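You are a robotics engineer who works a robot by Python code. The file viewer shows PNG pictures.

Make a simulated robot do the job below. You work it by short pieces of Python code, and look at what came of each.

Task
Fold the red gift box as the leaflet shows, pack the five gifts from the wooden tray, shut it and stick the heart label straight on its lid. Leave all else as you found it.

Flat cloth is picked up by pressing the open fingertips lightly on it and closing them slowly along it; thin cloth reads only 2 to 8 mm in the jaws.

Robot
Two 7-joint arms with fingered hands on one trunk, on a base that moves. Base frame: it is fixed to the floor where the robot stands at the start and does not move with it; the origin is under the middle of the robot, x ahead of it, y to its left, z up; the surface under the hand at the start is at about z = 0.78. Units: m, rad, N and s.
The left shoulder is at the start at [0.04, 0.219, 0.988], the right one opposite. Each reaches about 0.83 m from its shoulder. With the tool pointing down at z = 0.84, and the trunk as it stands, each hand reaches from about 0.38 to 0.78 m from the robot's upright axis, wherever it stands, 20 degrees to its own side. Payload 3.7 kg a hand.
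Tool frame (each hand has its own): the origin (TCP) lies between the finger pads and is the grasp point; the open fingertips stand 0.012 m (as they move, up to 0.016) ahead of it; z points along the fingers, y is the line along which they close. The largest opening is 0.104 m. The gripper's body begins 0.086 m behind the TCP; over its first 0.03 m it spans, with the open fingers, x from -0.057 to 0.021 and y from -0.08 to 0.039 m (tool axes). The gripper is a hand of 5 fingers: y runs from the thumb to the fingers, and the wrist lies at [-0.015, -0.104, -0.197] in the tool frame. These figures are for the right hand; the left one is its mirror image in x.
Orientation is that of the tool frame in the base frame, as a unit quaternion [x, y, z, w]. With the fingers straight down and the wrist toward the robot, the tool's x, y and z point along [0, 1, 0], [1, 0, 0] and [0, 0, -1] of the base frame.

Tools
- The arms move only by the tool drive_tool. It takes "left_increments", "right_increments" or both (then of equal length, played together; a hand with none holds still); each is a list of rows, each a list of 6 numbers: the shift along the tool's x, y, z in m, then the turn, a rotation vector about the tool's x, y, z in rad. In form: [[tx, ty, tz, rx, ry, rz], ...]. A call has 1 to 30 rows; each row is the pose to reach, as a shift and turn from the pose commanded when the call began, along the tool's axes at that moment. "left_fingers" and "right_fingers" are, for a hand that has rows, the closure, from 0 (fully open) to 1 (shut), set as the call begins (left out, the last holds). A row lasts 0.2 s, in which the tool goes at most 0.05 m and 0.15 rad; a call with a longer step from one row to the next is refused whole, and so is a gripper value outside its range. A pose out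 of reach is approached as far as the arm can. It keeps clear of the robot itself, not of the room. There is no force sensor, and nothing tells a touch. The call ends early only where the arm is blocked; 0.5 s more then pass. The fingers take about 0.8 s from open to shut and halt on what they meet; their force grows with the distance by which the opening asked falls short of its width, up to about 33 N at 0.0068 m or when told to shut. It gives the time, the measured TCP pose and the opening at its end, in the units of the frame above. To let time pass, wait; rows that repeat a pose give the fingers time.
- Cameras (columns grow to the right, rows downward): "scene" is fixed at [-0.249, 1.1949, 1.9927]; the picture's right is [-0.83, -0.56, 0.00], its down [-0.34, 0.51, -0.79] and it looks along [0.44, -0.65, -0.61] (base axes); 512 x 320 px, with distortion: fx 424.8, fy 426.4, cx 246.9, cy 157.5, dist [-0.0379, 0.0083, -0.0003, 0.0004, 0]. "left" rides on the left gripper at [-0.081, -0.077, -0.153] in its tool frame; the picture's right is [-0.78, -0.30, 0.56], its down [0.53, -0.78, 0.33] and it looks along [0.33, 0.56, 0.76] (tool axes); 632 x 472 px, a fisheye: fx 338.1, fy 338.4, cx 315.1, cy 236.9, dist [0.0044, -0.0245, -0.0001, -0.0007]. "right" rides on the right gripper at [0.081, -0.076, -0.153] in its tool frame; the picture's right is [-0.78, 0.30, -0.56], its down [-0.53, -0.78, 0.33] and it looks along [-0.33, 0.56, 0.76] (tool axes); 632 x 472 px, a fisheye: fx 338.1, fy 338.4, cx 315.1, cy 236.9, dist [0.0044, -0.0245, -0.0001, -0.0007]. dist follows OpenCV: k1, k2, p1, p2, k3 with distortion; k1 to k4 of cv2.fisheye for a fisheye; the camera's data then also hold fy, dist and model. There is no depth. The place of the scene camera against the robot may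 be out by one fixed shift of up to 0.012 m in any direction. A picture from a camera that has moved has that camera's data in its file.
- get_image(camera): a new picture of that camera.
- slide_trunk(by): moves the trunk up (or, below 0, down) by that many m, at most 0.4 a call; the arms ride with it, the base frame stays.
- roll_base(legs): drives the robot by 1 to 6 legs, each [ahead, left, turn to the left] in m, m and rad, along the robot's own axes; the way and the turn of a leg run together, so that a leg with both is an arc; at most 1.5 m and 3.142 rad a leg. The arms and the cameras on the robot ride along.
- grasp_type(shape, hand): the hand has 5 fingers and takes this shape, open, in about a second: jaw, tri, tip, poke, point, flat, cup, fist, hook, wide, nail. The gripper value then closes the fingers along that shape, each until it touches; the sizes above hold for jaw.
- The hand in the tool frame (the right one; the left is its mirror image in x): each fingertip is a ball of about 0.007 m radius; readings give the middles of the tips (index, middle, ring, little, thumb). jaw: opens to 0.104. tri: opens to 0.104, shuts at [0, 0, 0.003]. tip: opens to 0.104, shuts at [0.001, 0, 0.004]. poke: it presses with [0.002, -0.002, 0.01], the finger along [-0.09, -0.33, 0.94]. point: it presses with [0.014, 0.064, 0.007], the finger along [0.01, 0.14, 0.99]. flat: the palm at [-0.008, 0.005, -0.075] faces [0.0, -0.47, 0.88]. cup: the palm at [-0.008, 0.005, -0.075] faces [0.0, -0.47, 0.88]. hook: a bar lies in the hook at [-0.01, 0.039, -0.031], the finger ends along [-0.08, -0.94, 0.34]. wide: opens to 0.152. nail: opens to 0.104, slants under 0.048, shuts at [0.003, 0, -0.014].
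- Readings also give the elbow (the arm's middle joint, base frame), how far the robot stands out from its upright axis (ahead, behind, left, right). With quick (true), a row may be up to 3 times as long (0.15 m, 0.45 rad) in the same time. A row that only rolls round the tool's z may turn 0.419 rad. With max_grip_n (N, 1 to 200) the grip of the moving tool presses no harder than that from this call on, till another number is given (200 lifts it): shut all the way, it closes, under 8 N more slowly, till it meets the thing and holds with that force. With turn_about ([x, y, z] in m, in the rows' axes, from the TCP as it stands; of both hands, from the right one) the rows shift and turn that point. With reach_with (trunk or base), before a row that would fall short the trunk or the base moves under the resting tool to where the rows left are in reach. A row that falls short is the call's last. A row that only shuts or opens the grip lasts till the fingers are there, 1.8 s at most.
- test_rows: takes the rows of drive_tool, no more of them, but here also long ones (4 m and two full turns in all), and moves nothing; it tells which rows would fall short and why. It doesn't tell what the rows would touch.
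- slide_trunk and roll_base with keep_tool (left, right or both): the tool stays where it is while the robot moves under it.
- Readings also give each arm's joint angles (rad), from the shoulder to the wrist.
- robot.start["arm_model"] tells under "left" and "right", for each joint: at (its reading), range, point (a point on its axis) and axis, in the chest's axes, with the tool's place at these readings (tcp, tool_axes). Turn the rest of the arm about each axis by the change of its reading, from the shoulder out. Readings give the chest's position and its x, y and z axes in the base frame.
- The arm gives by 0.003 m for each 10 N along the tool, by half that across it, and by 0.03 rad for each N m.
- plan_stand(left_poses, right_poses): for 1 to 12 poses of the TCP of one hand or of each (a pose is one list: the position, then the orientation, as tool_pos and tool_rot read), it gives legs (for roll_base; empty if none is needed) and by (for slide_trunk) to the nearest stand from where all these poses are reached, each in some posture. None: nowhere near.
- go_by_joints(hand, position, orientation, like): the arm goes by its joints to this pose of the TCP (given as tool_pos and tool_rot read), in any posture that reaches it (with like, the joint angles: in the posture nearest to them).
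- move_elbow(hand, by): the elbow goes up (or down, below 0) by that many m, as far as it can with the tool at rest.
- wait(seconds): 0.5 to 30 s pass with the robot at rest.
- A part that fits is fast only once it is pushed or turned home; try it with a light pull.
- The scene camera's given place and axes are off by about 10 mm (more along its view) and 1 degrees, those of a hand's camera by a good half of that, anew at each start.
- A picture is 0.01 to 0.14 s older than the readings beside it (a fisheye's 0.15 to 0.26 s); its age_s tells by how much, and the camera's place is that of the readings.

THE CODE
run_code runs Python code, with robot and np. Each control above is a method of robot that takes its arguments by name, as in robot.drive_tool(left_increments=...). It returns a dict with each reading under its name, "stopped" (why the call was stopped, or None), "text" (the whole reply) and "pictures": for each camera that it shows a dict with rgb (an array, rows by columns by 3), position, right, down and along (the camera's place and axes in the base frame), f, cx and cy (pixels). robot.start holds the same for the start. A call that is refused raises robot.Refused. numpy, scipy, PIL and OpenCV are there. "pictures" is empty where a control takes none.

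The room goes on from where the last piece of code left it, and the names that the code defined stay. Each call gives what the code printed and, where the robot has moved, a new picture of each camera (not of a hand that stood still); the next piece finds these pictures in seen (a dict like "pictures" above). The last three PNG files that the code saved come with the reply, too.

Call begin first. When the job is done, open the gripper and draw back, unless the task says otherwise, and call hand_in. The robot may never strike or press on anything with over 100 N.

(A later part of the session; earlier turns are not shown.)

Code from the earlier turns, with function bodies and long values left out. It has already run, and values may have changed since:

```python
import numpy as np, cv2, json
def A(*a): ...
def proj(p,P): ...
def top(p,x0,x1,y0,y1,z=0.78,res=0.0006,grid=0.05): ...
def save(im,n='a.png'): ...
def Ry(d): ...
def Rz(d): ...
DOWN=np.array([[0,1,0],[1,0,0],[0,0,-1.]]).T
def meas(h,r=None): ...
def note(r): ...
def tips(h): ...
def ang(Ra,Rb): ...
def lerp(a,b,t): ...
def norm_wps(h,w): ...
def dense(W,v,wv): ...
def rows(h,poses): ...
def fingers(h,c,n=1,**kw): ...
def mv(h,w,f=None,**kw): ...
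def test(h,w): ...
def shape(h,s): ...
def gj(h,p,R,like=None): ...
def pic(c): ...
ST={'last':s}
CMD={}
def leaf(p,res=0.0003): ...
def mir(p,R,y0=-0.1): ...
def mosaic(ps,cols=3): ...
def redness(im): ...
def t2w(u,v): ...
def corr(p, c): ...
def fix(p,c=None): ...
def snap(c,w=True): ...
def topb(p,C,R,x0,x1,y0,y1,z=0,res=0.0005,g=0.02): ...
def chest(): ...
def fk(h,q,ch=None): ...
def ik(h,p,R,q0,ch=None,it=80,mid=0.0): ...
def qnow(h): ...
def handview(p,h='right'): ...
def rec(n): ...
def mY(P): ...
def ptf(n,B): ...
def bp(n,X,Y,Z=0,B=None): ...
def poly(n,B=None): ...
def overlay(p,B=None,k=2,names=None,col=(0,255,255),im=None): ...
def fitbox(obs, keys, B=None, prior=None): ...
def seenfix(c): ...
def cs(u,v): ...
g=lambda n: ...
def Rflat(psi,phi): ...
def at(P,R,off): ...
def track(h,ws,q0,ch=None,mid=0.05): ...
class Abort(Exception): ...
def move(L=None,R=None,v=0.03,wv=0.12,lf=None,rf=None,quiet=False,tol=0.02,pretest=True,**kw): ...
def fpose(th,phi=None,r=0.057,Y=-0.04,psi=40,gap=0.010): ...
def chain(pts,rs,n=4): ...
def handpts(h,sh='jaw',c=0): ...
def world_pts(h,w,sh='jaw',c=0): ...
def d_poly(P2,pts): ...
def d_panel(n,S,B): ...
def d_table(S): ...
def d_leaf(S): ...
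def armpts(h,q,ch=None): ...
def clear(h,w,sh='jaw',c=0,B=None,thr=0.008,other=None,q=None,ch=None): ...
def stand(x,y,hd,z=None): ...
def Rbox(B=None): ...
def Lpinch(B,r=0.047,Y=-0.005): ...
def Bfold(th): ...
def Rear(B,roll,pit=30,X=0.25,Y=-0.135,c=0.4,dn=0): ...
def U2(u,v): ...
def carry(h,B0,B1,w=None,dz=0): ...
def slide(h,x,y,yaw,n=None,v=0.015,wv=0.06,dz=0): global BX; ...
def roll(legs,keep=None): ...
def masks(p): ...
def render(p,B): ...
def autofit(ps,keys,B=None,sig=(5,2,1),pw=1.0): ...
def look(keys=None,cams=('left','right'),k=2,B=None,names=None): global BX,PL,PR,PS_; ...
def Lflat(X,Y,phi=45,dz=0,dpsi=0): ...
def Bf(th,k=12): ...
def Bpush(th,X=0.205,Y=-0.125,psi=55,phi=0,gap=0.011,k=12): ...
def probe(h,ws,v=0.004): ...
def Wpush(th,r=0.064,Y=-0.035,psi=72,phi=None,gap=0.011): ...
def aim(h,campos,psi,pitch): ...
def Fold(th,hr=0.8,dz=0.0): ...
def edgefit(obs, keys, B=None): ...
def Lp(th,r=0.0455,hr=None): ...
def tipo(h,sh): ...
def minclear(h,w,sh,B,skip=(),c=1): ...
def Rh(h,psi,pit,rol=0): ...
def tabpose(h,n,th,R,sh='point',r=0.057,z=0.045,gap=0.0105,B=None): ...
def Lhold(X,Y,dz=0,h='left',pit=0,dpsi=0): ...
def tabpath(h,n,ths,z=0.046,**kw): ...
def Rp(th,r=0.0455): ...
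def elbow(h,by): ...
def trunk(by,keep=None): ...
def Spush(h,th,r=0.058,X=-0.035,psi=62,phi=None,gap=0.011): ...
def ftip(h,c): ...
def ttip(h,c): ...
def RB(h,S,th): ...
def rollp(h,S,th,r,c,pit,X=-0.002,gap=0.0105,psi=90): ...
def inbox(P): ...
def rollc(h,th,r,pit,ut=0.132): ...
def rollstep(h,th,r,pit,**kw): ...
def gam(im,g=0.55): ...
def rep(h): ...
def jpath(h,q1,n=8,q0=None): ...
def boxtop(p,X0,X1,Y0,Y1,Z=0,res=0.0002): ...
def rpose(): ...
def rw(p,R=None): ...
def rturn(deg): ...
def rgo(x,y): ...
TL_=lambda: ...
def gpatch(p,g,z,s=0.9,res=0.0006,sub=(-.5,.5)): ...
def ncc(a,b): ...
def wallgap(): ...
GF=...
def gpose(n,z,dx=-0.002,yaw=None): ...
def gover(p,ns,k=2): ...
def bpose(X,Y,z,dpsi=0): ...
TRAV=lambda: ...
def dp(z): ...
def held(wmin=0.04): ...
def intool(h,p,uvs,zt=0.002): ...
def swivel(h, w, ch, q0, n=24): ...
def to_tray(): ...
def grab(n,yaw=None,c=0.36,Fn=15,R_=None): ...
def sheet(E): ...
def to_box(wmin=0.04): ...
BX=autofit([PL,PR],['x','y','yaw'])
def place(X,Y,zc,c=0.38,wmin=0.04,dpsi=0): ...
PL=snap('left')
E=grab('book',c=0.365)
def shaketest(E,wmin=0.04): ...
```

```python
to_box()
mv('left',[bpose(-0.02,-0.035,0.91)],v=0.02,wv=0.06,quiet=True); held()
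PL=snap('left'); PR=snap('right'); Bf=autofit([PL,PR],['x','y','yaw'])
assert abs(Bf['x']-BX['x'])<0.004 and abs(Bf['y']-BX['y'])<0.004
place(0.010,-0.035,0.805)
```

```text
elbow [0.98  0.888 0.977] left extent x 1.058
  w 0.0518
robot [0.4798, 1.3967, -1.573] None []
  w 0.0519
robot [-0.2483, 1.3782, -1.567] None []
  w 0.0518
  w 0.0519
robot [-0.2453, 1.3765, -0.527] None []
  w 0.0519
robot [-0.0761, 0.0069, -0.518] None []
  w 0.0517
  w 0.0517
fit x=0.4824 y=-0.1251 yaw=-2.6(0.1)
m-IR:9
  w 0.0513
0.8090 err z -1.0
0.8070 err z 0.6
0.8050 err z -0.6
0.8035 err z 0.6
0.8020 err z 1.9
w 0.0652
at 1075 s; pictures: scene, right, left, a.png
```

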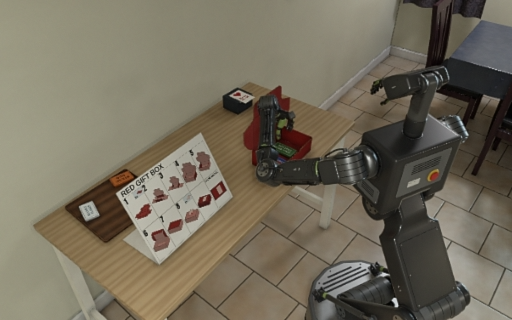

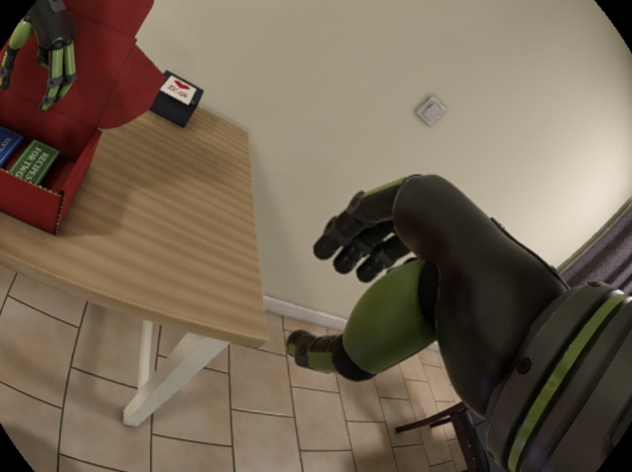

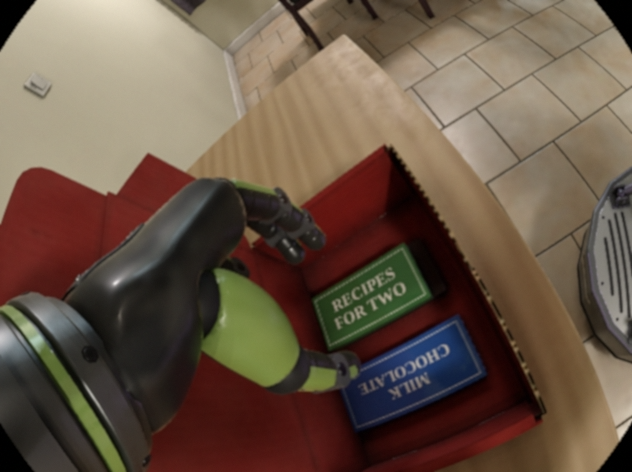

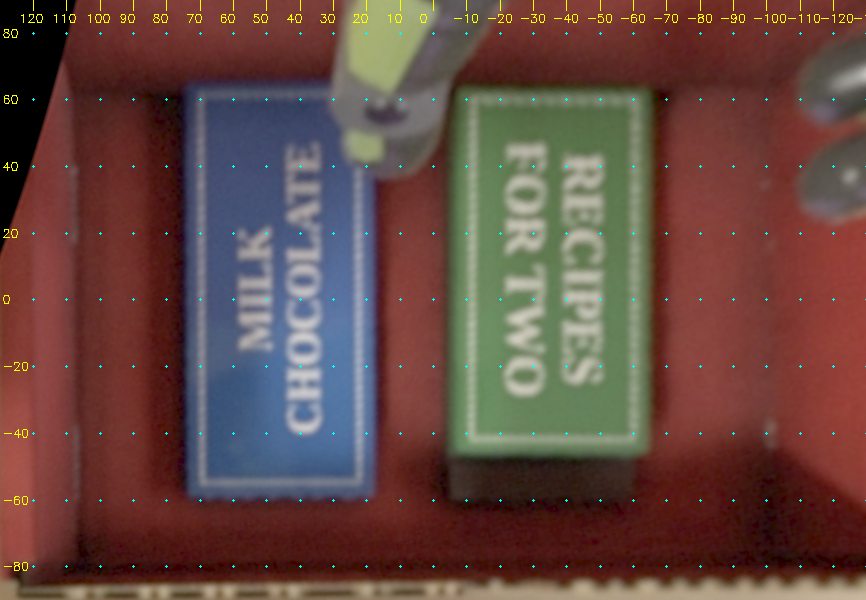

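```python
to_tray()
rgo(rpose()[0],1.16)
mv('left',[(A(0.90,0.60,0.86),Rz(-112)@DOWN)],f=0.36,v=0.02,wv=0.09,quiet=True); wallgap()
PL=snap('left'); save(gam(top(PL,0.86,1.04,0.54,0.69,z=0.795,res=0.0002,grid=0.01),0.7),'b.png')
mv('left',[gpose('salt',0.825,0)],v=0.012); wallgap()
PL=snap('left'); save(gover(PL,['salt','rub']),'a.png')
```

```text
robot [-0.2558, 1.3758, -0.514] None []
robot [-0.2539, 1.3729, -1.572] None []
[0.603, 0.362, 0.529, 0.368] [0.1955, 1.1664, 0.99]
robot [0.5354, 1.3995, -1.56] None []
elbow [0.987 1.199 0.993] left extent x 1.063
robot [0.5322, 1.0883, -1.564] None []
elbow [0.984 0.884 0.991] left extent x 1.061
left pos [0.8477 0.5581 0.9502] err mm [0. 0. 0.] ang [0. 0. 0.] w 0.0652 q [ 0.78  0.84 -0.37  1.81  0.92 -1.55  0.28] el [0.98 0.88 0.99]
robot [0.5352, 1.1605, -1.559] None []
elbow [0.985 0.975 0.974] left extent x 1.058
left pos [0.9319 0.6042 0.8246] err mm [-0.1  0.2 -0.4] ang [-0.1  0.1 -0. ] w 0.0669 q [ 0.61  0.85 -0.33  1.39  1.12 -1.19 -0.33] el [0.99 0.98 0.97]
elbow [0.989 0.984 0.967] left extent x 1.062
at 1101 s; pictures: scene, right, left, b.png, a.png
```

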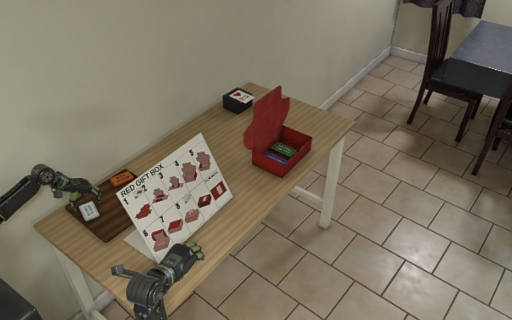

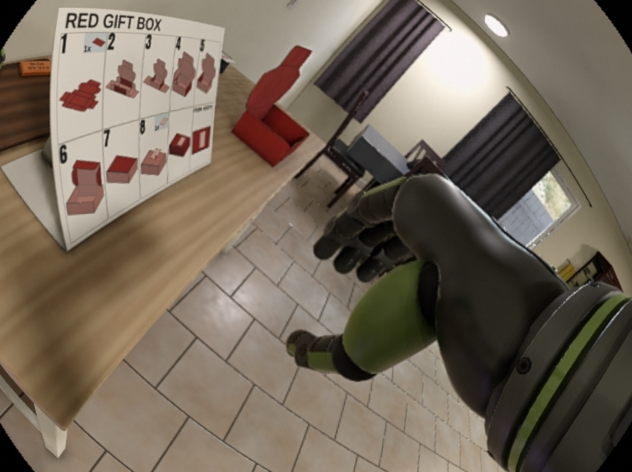

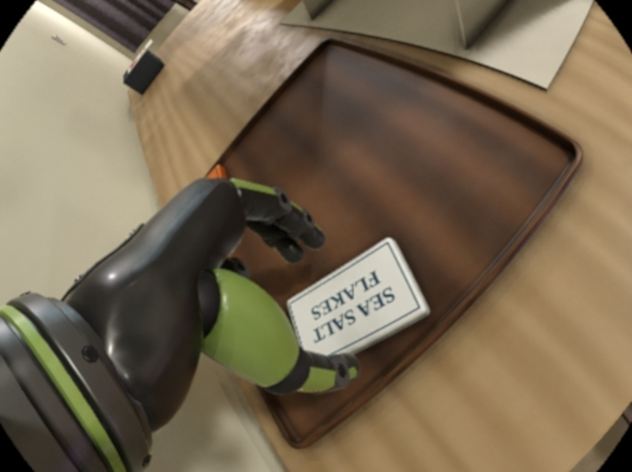

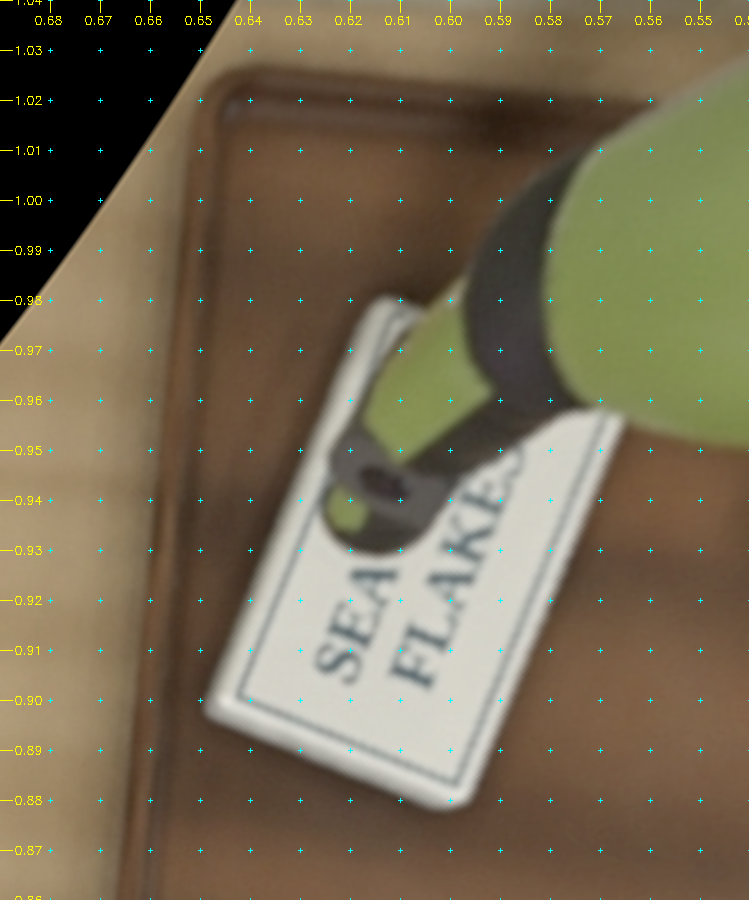

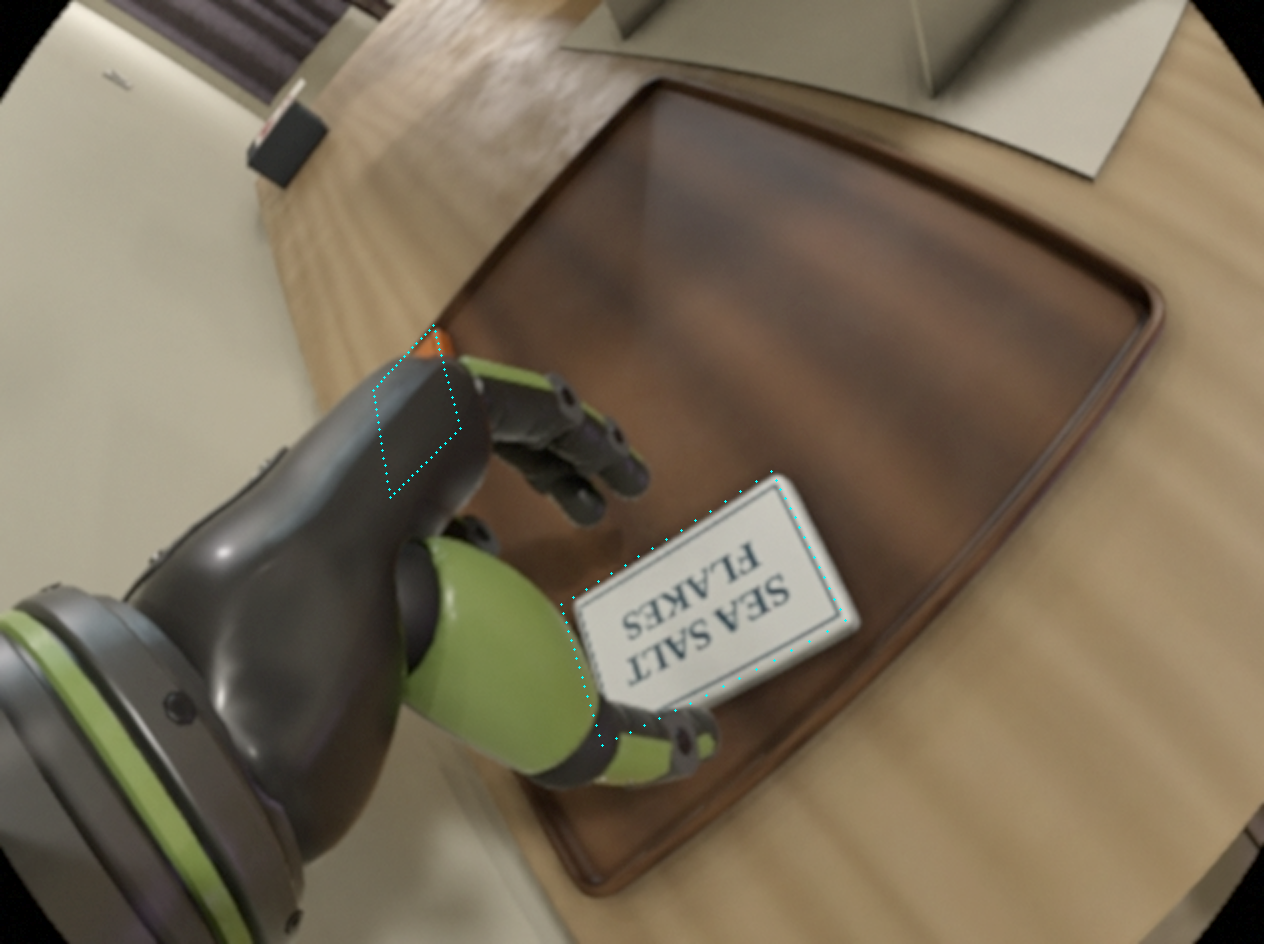

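```python
GF['salt'][:2]=[0.930-0.002*0.375,0.606-0.002*0.927]
E=grab('salt',c=0.375)
mv('left',[(A(0.88,0.57,0.835),Rz(-100)@DOWN)],v=0.02,wv=0.08,quiet=True); wallgap(); held(); E.append(snap('left'))
for leg in ([0.07,0,0],[-0.07,0,0]):
    roll([leg]); held(); E.append(snap('left'))
note(robot.wait(seconds=5)); E.append(snap('left',False)); held(); sheet(E)
```

```text
0.798 err z 0.4 [0.7945 0.7944 0.7959]
0.796 err z 1.1 [0.7932 0.7931 0.7946]
0.7945 err z 2.4 [0.793  0.7934 0.7933]
w 0.0502 [[-0.0097, 0.0314, 0.0042], [0.0091, 0.0309, 0.0039], [0.0, -0.0358, 0.0032]]
w 0.0492 [[-0.0088, 0.0301, 0.0035], [0.0089, 0.0309, 0.0038], [0.0, -0.0349, 0.0035]]
elbow [0.955 0.952 0.958] left extent x 1.032
  w 0.0492
robot [0.5351, 1.091, -1.565] None []
  w 0.0479
robot [0.5341, 1.1559, -1.566] None []
  w 0.0477
  w 0.0479
at 1120 s; pictures: scene, left, a.png
```

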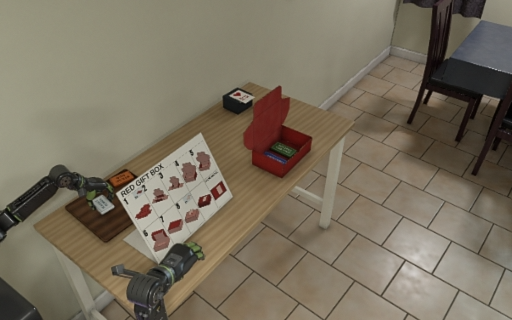

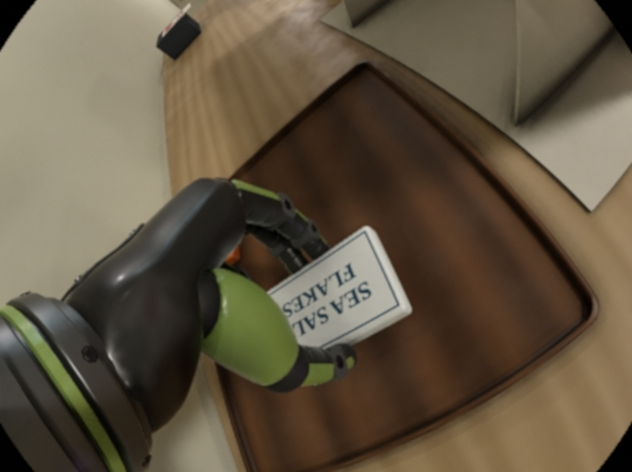

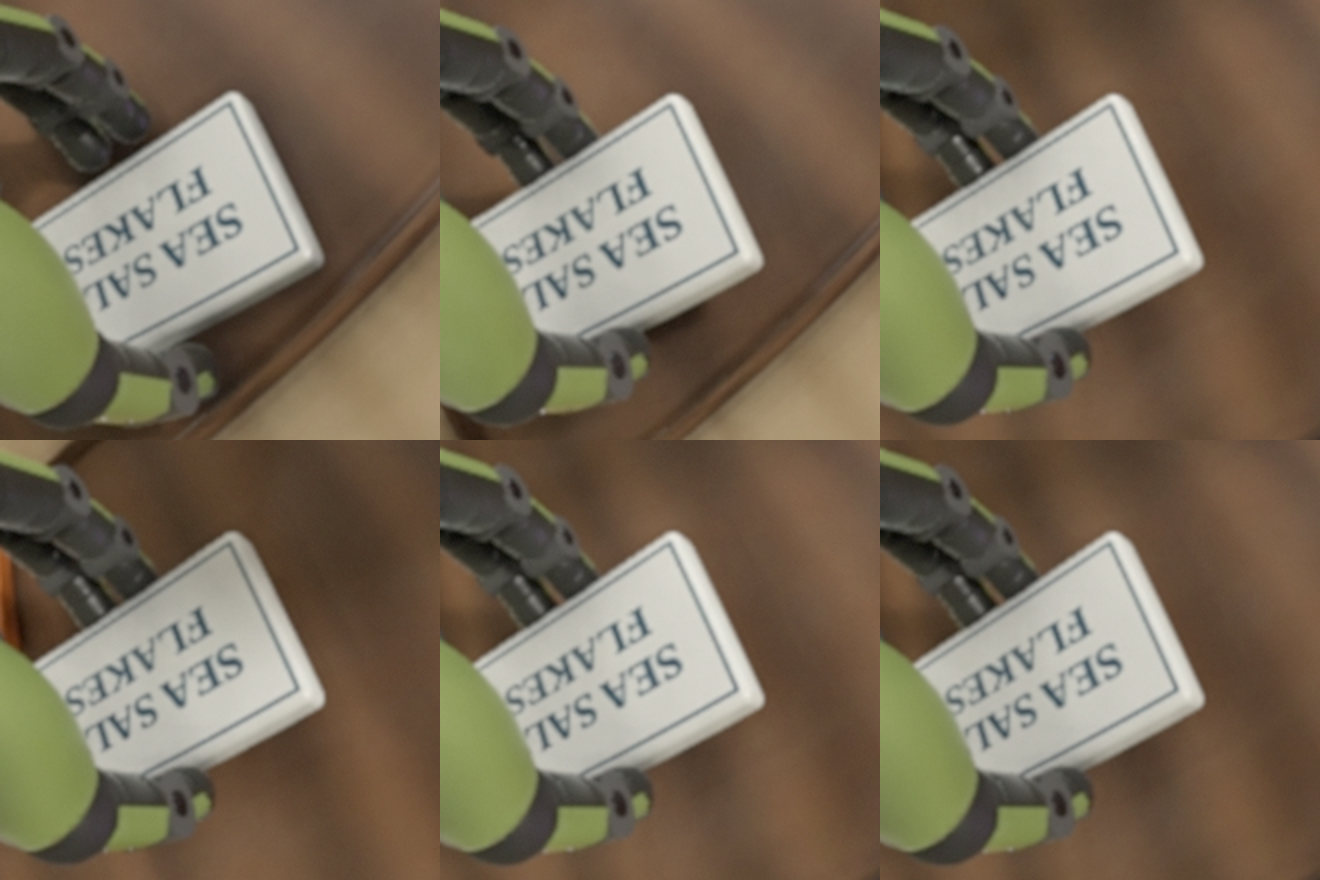

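```python
to_box()
mv('left',[bpose(-0.02,0.044,0.91)],v=0.02,wv=0.06,quiet=True); held()
PL=snap('left'); PR=snap('right'); Bf=autofit([PL,PR],['x','y','yaw'])
assert abs(Bf['x']-BX['x'])<0.004 and abs(Bf['y']-BX['y'])<0.004
place(0.010,0.043,0.8045,c=0.40)
```

```text
elbow [0.941 0.912 0.99 ] left extent x 1.016
  w 0.0479
robot [0.4802, 1.4007, -1.563] None []
  w 0.048
robot [-0.2535, 1.3824, -1.562] None []
  w 0.0484
  w 0.0484
robot [-0.2497, 1.3808, -0.516] None []
  w 0.0482
robot [-0.0845, 0.0086, -0.517] None []
  w 0.0479
  w 0.0479
fit x=0.4818 y=-0.1251 yaw=-2.5(0.1)

  w 0.0479
0.8085 err z -0.6
0.8065 err z 0.0
0.8045 err z -0.5
0.8030 err z 0.0
0.8015 err z 1.1
w 0.0626
at 1156 s; pictures: scene, right, left, a.png
```

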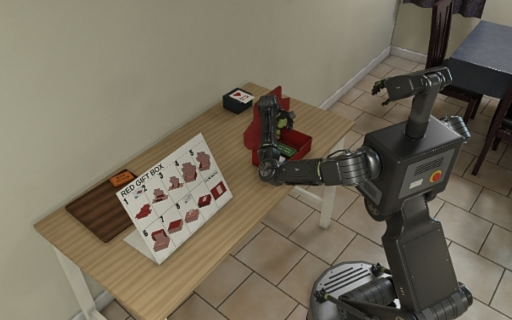

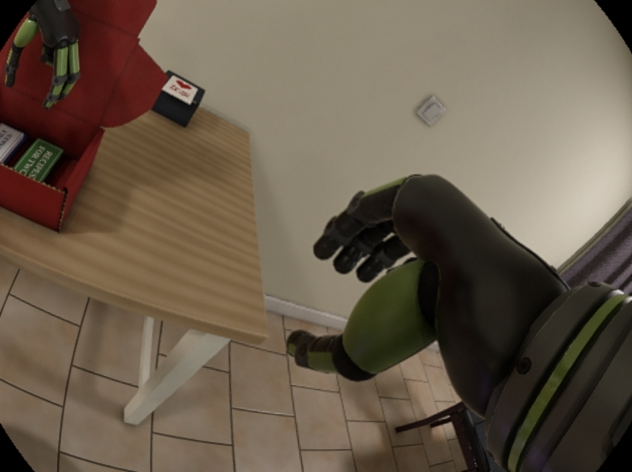

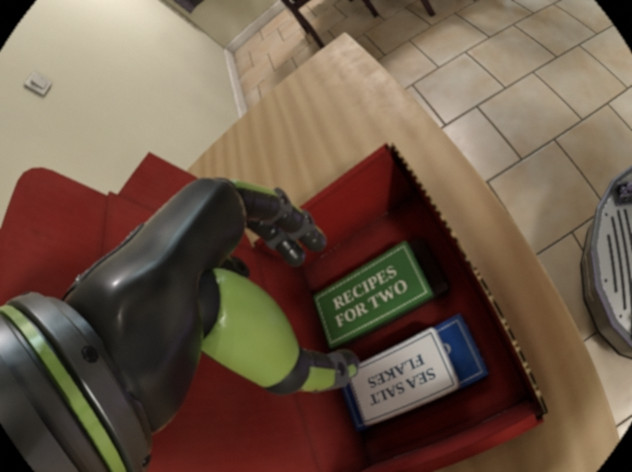

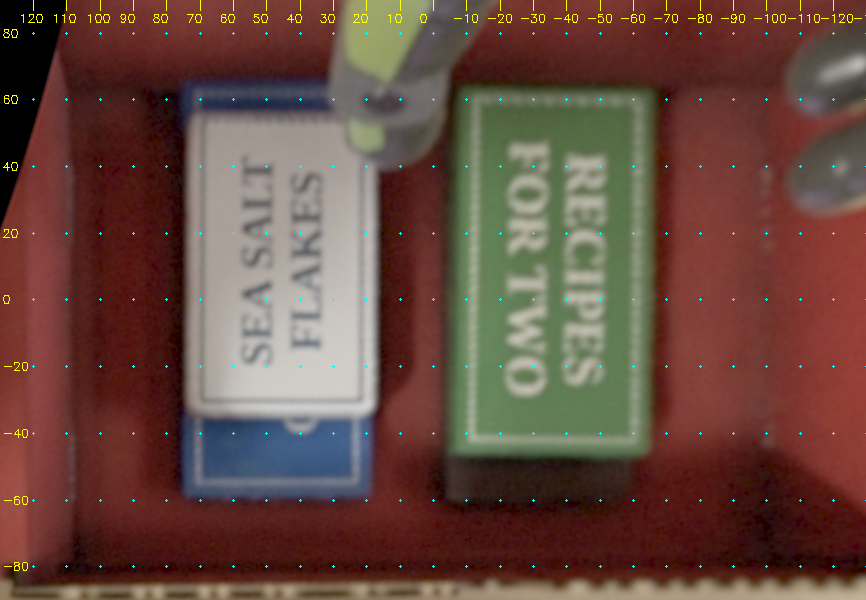

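```python
to_tray()
mv('left',[(A(0.88,0.48,0.90),Rz(-90)@DOWN)],v=0.02,wv=0.09,quiet=True); wallgap()
roll([[0,0,-0.2]],keep='left'); roll([[0,0.03,0]],keep='left'); wallgap()
mv('left',[(A(0.955,0.355,0.87),Rz(-85)@Ry(-10)@DOWN)],f=0.0,v=0.02,wv=0.09); wallgap()
PL=snap('left'); save(gam(top(PL,0.89,1.05,0.32,0.48,z=0.795,res=0.0002,grid=0.01),0.7),'b.png')
save(gover(PL,['rub']),'a.png')
```

```text
robot [-0.2427, 1.3771, -0.53] None []
robot [-0.243, 1.3785, -1.571] None []
[0.599, 0.362, 0.529, 0.368] [0.2066, 1.1744, 0.99]
robot [0.523, 1.3991, -1.565] None []
elbow [0.976 1.199 0.987] left extent x 1.051
robot [0.5319, 1.0878, -1.566] None []
elbow [0.984 0.889 0.989] left extent x 1.061
left pos [0.8493 0.5674 0.9504] err mm [0. 0. 0.] ang [0. 0. 0.] w 0.0626 q [ 0.75  0.84 -0.34  1.83  0.92 -1.57  0.28] el [0.98 0.89 0.99]
elbow [0.947 0.849 0.984] left extent x 1.020
robot [0.5343, 1.0879, -1.769] None []
left pos [0.8799 0.4769 0.8996] err mm [-0.1 -3.1 -0.4] ang [ 0.  -0.   0.1] w 0.0626 q [ 0.57  0.98 -0.22  1.6   0.83 -1.37  0.34] el [0.97 0.84 0.99]
robot [0.5585, 1.0877, -1.77] None []
left pos [0.8804 0.477  0.8995] err mm [ 0.5  0.1 -0.1] ang [0.1 0.  0. ] w 0.0626 q [ 0.58  0.94 -0.24  1.67  0.78 -1.41  0.41] el [1.   0.83 0.98]
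elbow [0.995 0.832 0.983] left extent x 1.106
left pos [0.955  0.3567 0.8675] err mm [ 0.   1.7 -2.5] ang [ 0.2  0.3 -0.1] w 0.1017 q [ 0.82  0.78 -0.3   1.05  0.68 -1.    0.12] el [0.95 0.78 0.99]
elbow [0.95  0.782 0.99 ] left extent x 1.147
at 1184 s; pictures: scene, right, left, b.png, a.png
```

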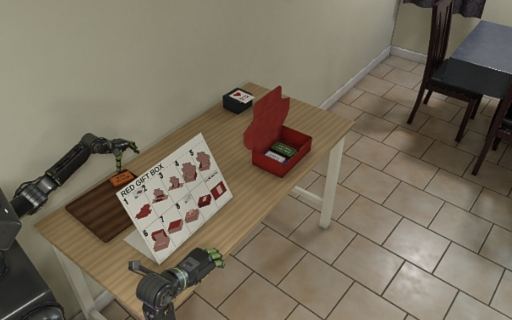

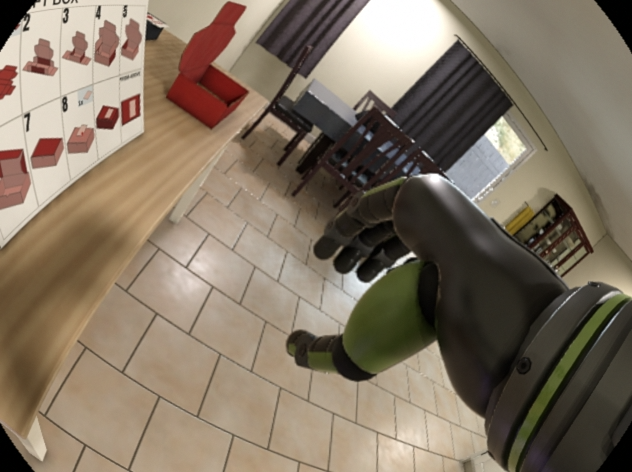

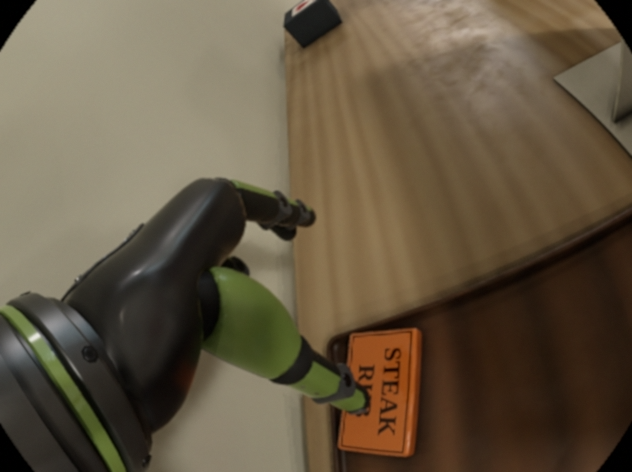

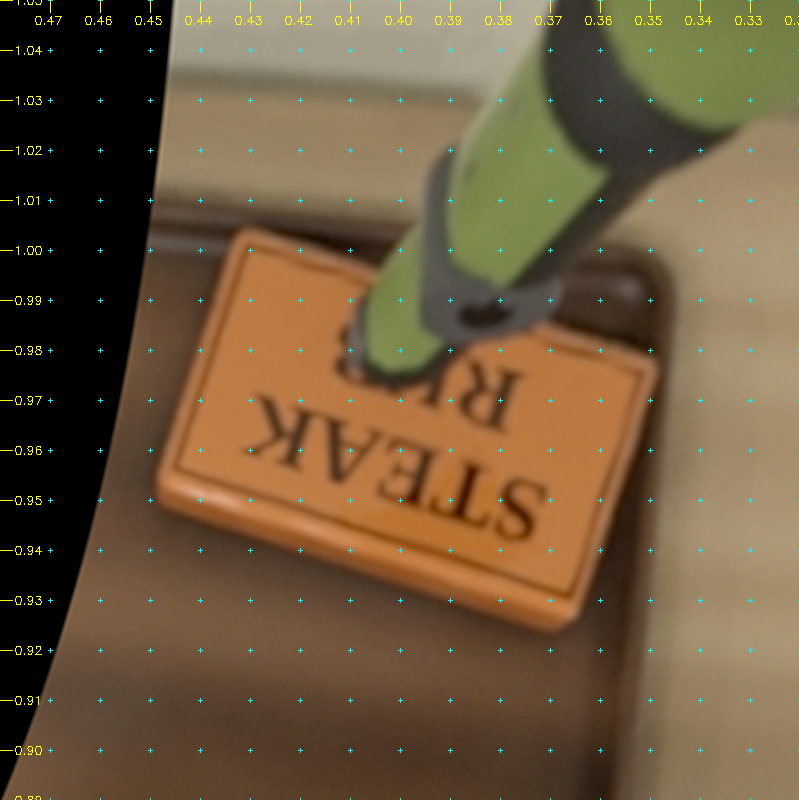

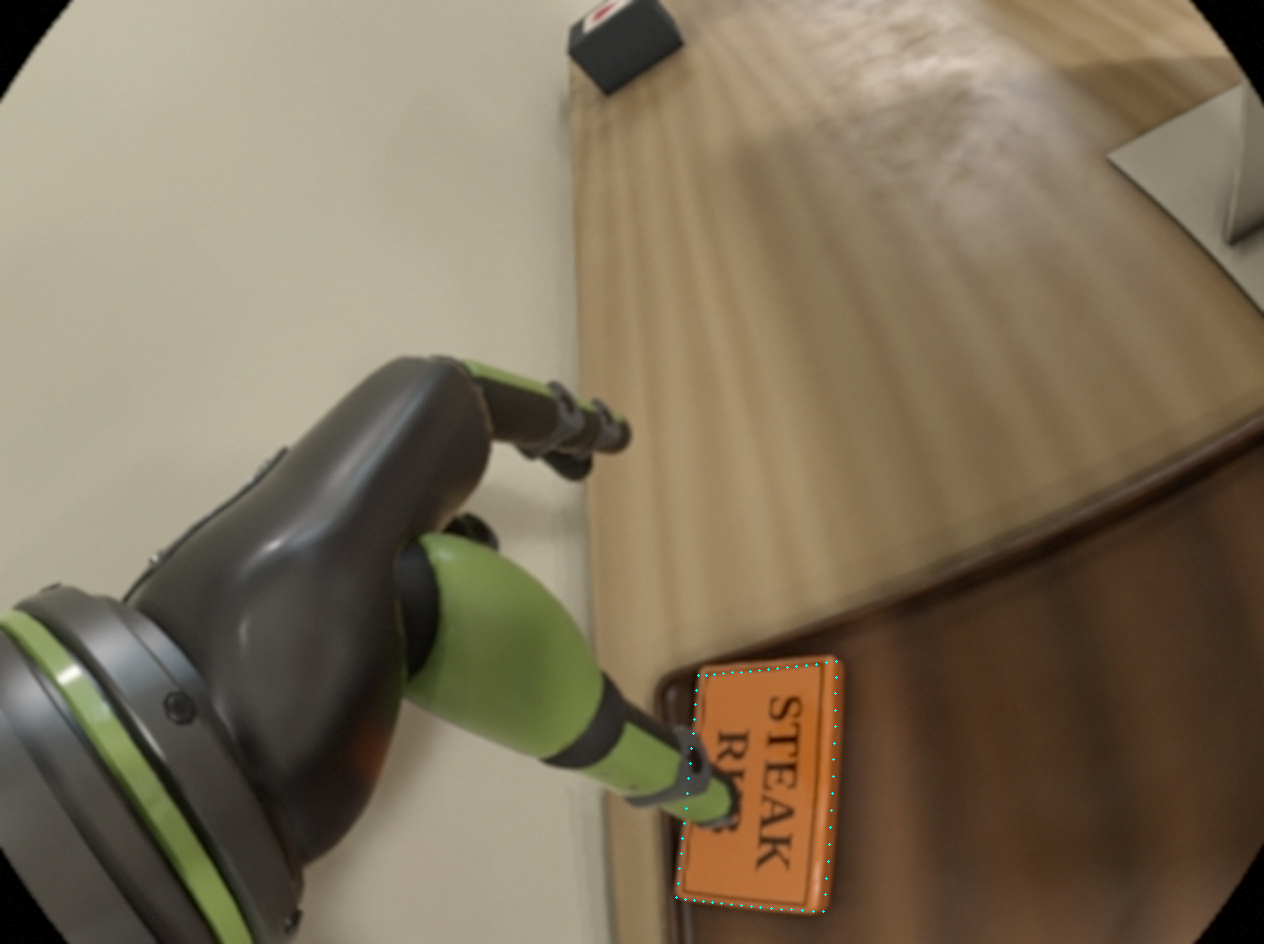

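```python
GF['rub']=[0.966,0.398,-108,0.088,0.054,0.795]
Rr=Rz(-90)@DOWN
mv('left',[(A(0.964,0.400,0.84),Rr)],f=1,v=0.012,quiet=True); fingers('left',1,n=2,quiet=True); print(ST['last']['left_fingertips'])
for z in (0.816,0.812,0.810,0.8085,0.807,0.8055):
    mv('left',[(A(0.964,0.400,z),Rr)],v=0.005 if z>0.815 else 0.003,quiet=True); e=meas('left')[0][2]-z; print(z,'%.1f'%(e*1000))
    if e>0.0015 and z<0.811: break
mv('left',[(A(0.964-0.018,0.400+0.022,z),Rr)],v=0.004)
PL=snap('left'); save(gover(PL,['rub']),'a.png')
```

```text
[[-0.0083, 0.0239, 0.0033], [0.0093, 0.0226, 0.0037], [0.0242, -0.0069, -0.0553], [0.036, -0.0082, -0.0617], [-0.0011, -0.0321, 0.0025]]
0.816 -0.3
0.812 0.6
0.81 -1.0
0.8085 0.2
0.807 1.5
0.8055 2.9
left pos [0.9478 0.4227 0.808 ] err mm [1.8 0.7 2.5] ang [-0.7  0.1  0.2] w 0.0001 q [ 0.61  0.84 -0.27  1.2   0.79 -1.09  0.1 ] el [0.97 0.82 0.97]
at 1193 s; pictures: scene, left, a.png
```

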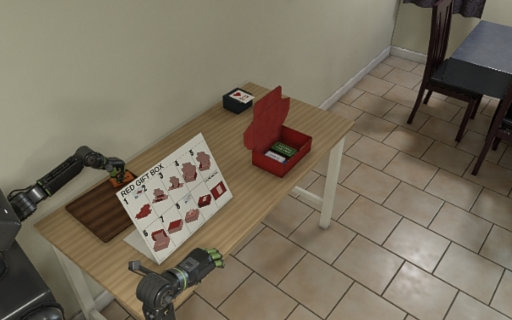

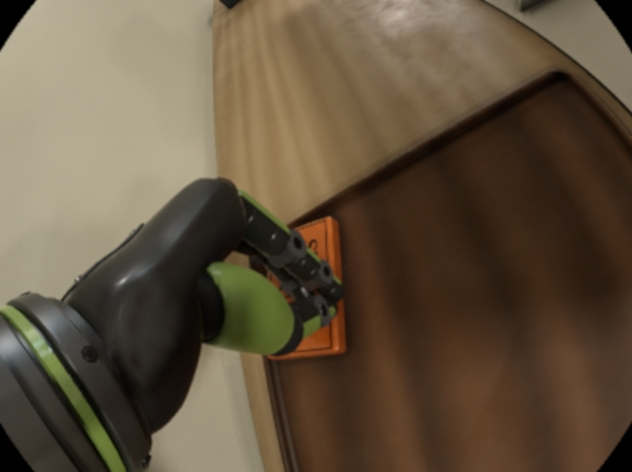

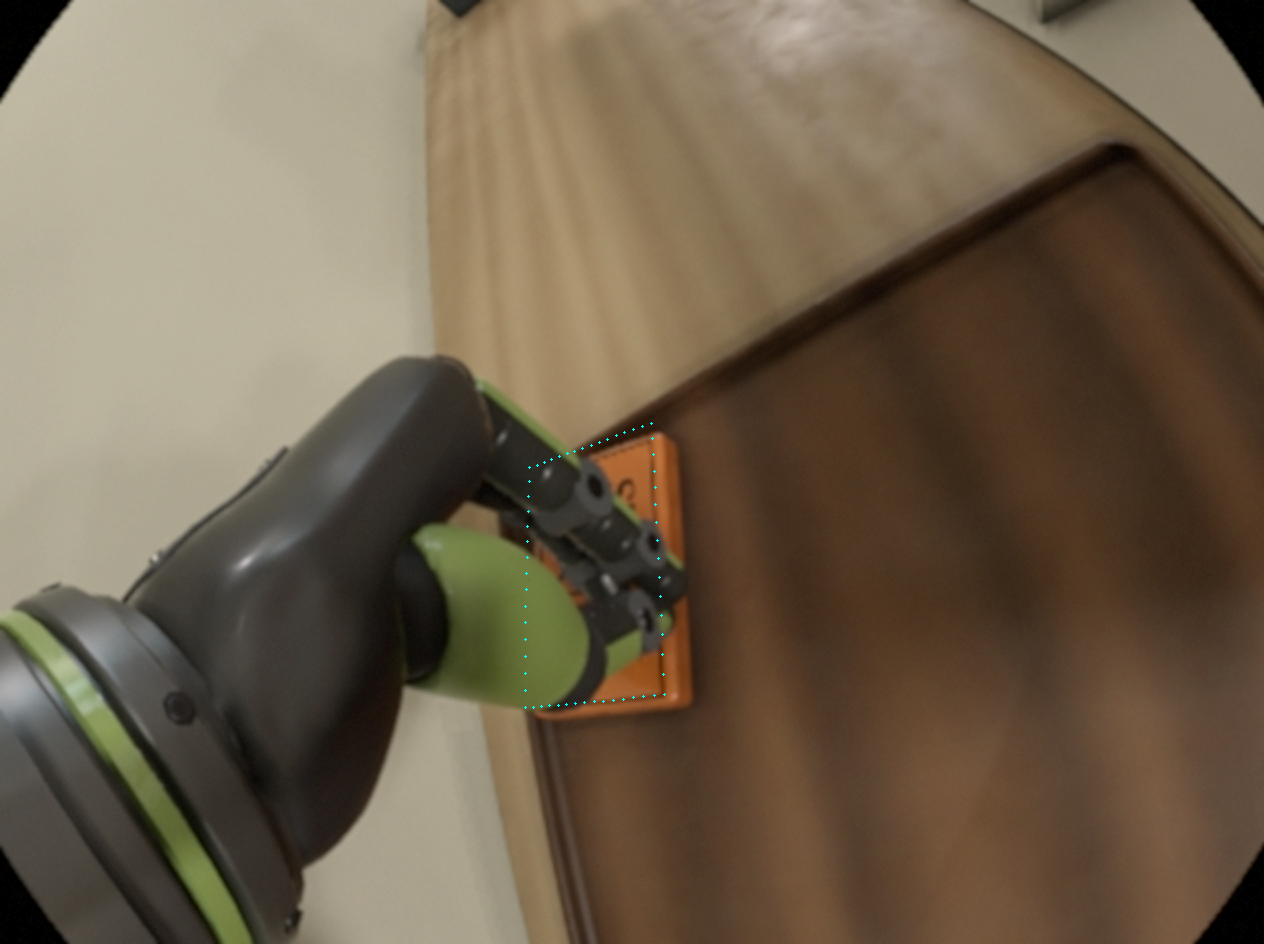

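```python
p,R=CMD['left']
mv('left',[(p+A(0,0,0.02),R)],v=0.008,quiet=True)
mv('left',[(A(0.955,0.355,0.87),Rz(-85)@Ry(-10)@DOWN)],f=0.0,v=0.015,wv=0.09,quiet=True); note(robot.wait(seconds=1))
RV0=PL
PL=snap('left'); RV1=PL; save(gam(top(PL,0.89,1.05,0.32,0.48,z=0.795,res=0.0002,grid=0.01),0.7),'b.png')
```

```text
at 1197 s; pictures: scene, left, b.png
```

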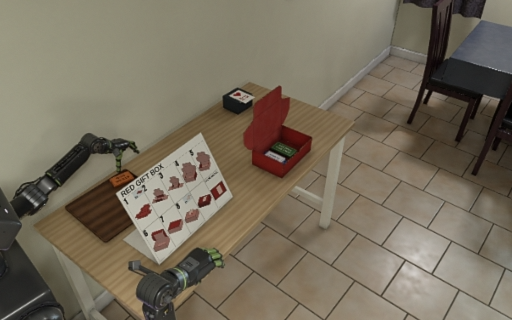

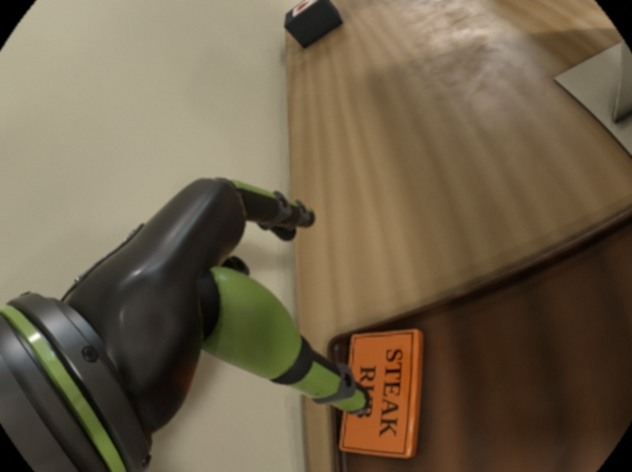

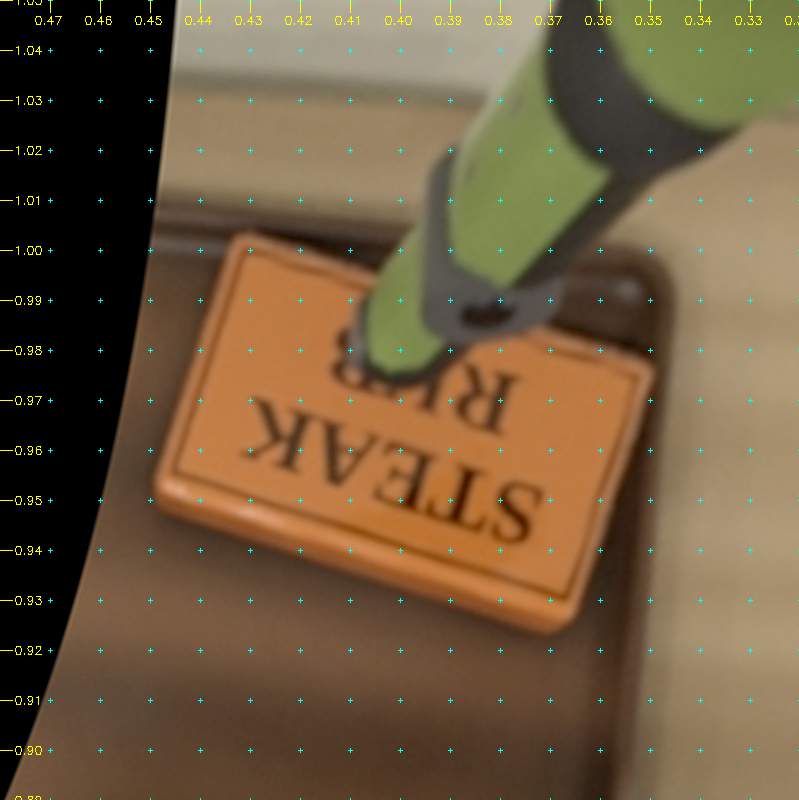

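```python
shape('left','poke'); print(ST['last']['left_fingertips'])
TI=A(ST['last']['left_fingertips'][0])
Rk=Ry(-8)@Rz(-78)@DOWN
def kp(x,y,z): return at((x,y,z),Rk,TI)
w=kp(0.9895,0.361,0.79); W=world_pts('left',w,'poke'); print({k:round((v[:,0]+v[:,3]).max(),3) for k,v in W.items()},{k:round((v[:,2]-v[:,3]).min(),3) for k,v in W.items()})
mv('left',[kp(0.9895,0.361,0.83),kp(0.9895,0.361,0.812)],v=0.012); print(tips('left')[0])
PL=snap('left'); im=gover(PL,['rub'])
for z in (0.812,0.80,0.79):
    u,v=proj(PL,A(0.9895,0.361,z))[0]; cv2.circle(im,(int(u*2),int(v*2)),3,(255,255,0),-1)
save(im,'a.png')
```

```text
[[0.0, 0.0075, 0.0048], [0.0093, -0.0031, -0.043], [0.0254, -0.0059, -0.0506], [0.0377, -0.009, -0.0564], [-0.0102, 0.0012, -0.0371]]
{'i': np.float64(0.994), 'm': np.float64(1.009), 'r': np.float64(1.021), 'l': np.float64(1.031), 't': np.float64(0.984), 'palm': np.float64(1.032), 'wrist': np.float64(1.004), 'cam': np.float64(0.939)} {'i': np.float64(0.782), 'm': np.float64(0.815), 'r': np.float64(0.821), 'l': np.float64(0.831), 't': np.float64(0.809), 'palm': np.float64(0.861), 'wrist': np.float64(0.898), 'cam': np.float64(0.918)}
left pos [0.9874 0.3683 0.8172] err mm [ 0.1 -0.   0.7] ang [-0.1 -0.1  0.1] w 0.0 q [ 0.88  0.72 -0.38  0.87  0.49 -1.05  0.2 ] el [0.93 0.77 0.99]
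[0.9861 0.3682 0.8138]
at 1202 s; pictures: scene, left, a.png
```

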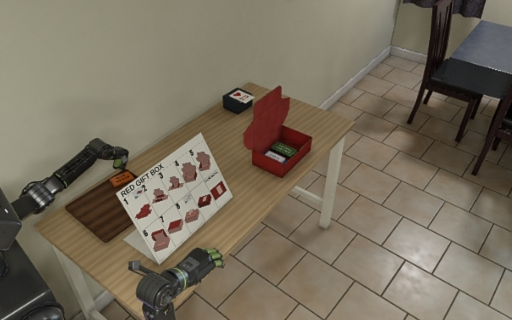

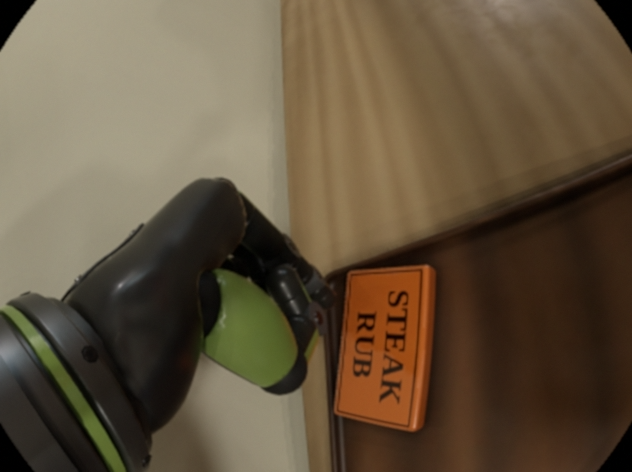

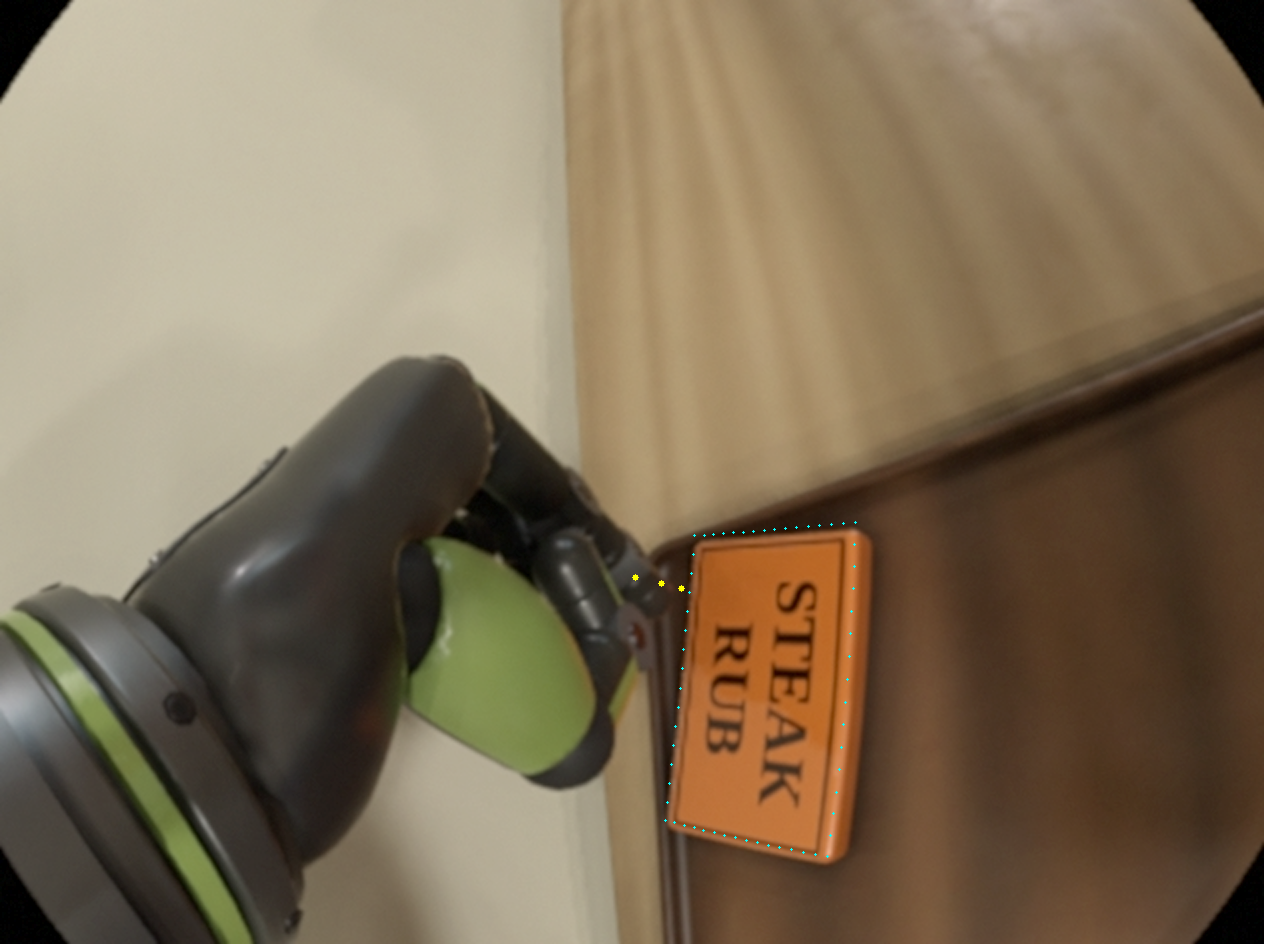

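```python
TI=A(ST['last']['left_fingertips'][0]); print(TI)
mv('left',[kp(0.9895,0.362,0.809)],v=0.005,quiet=True)
for z in (0.805,0.802,0.800,0.798,0.796,0.794,0.792):
    mv('left',[kp(0.9895,0.362,z)],v=0.003,quiet=True); e=meas('left')[0]-CMD['left'][0]; print(z,np.round(e*1000,1),tips('left')[0])
    if e[2]>0.0018: break
PL=snap('left'); save(gover(PL,['rub']),'a.png')
```

```text
[-0.0017 -0.0003  0.0032]
0.805 [-0.3  1.5 -1.5] [0.9892 0.3635 0.8035]
0.802 [ 0.5 -0.3 -0.5] [0.99   0.3617 0.8015]
0.8 [-0.1  0.4  0.2] [0.9894 0.3624 0.8002]
0.798 [-0.6  1.8 -1.5] [0.9889 0.3638 0.7965]
0.796 [-0.8 -0.8 -1. ] [0.9887 0.3612 0.795 ]
0.794 [-1.   1.5 -1.7] [0.9885 0.3635 0.7923]
0.792 [-0.2  0.6  0.6] [0.9893 0.3626 0.7926]
at 1207 s; pictures: scene, left, a.png
```

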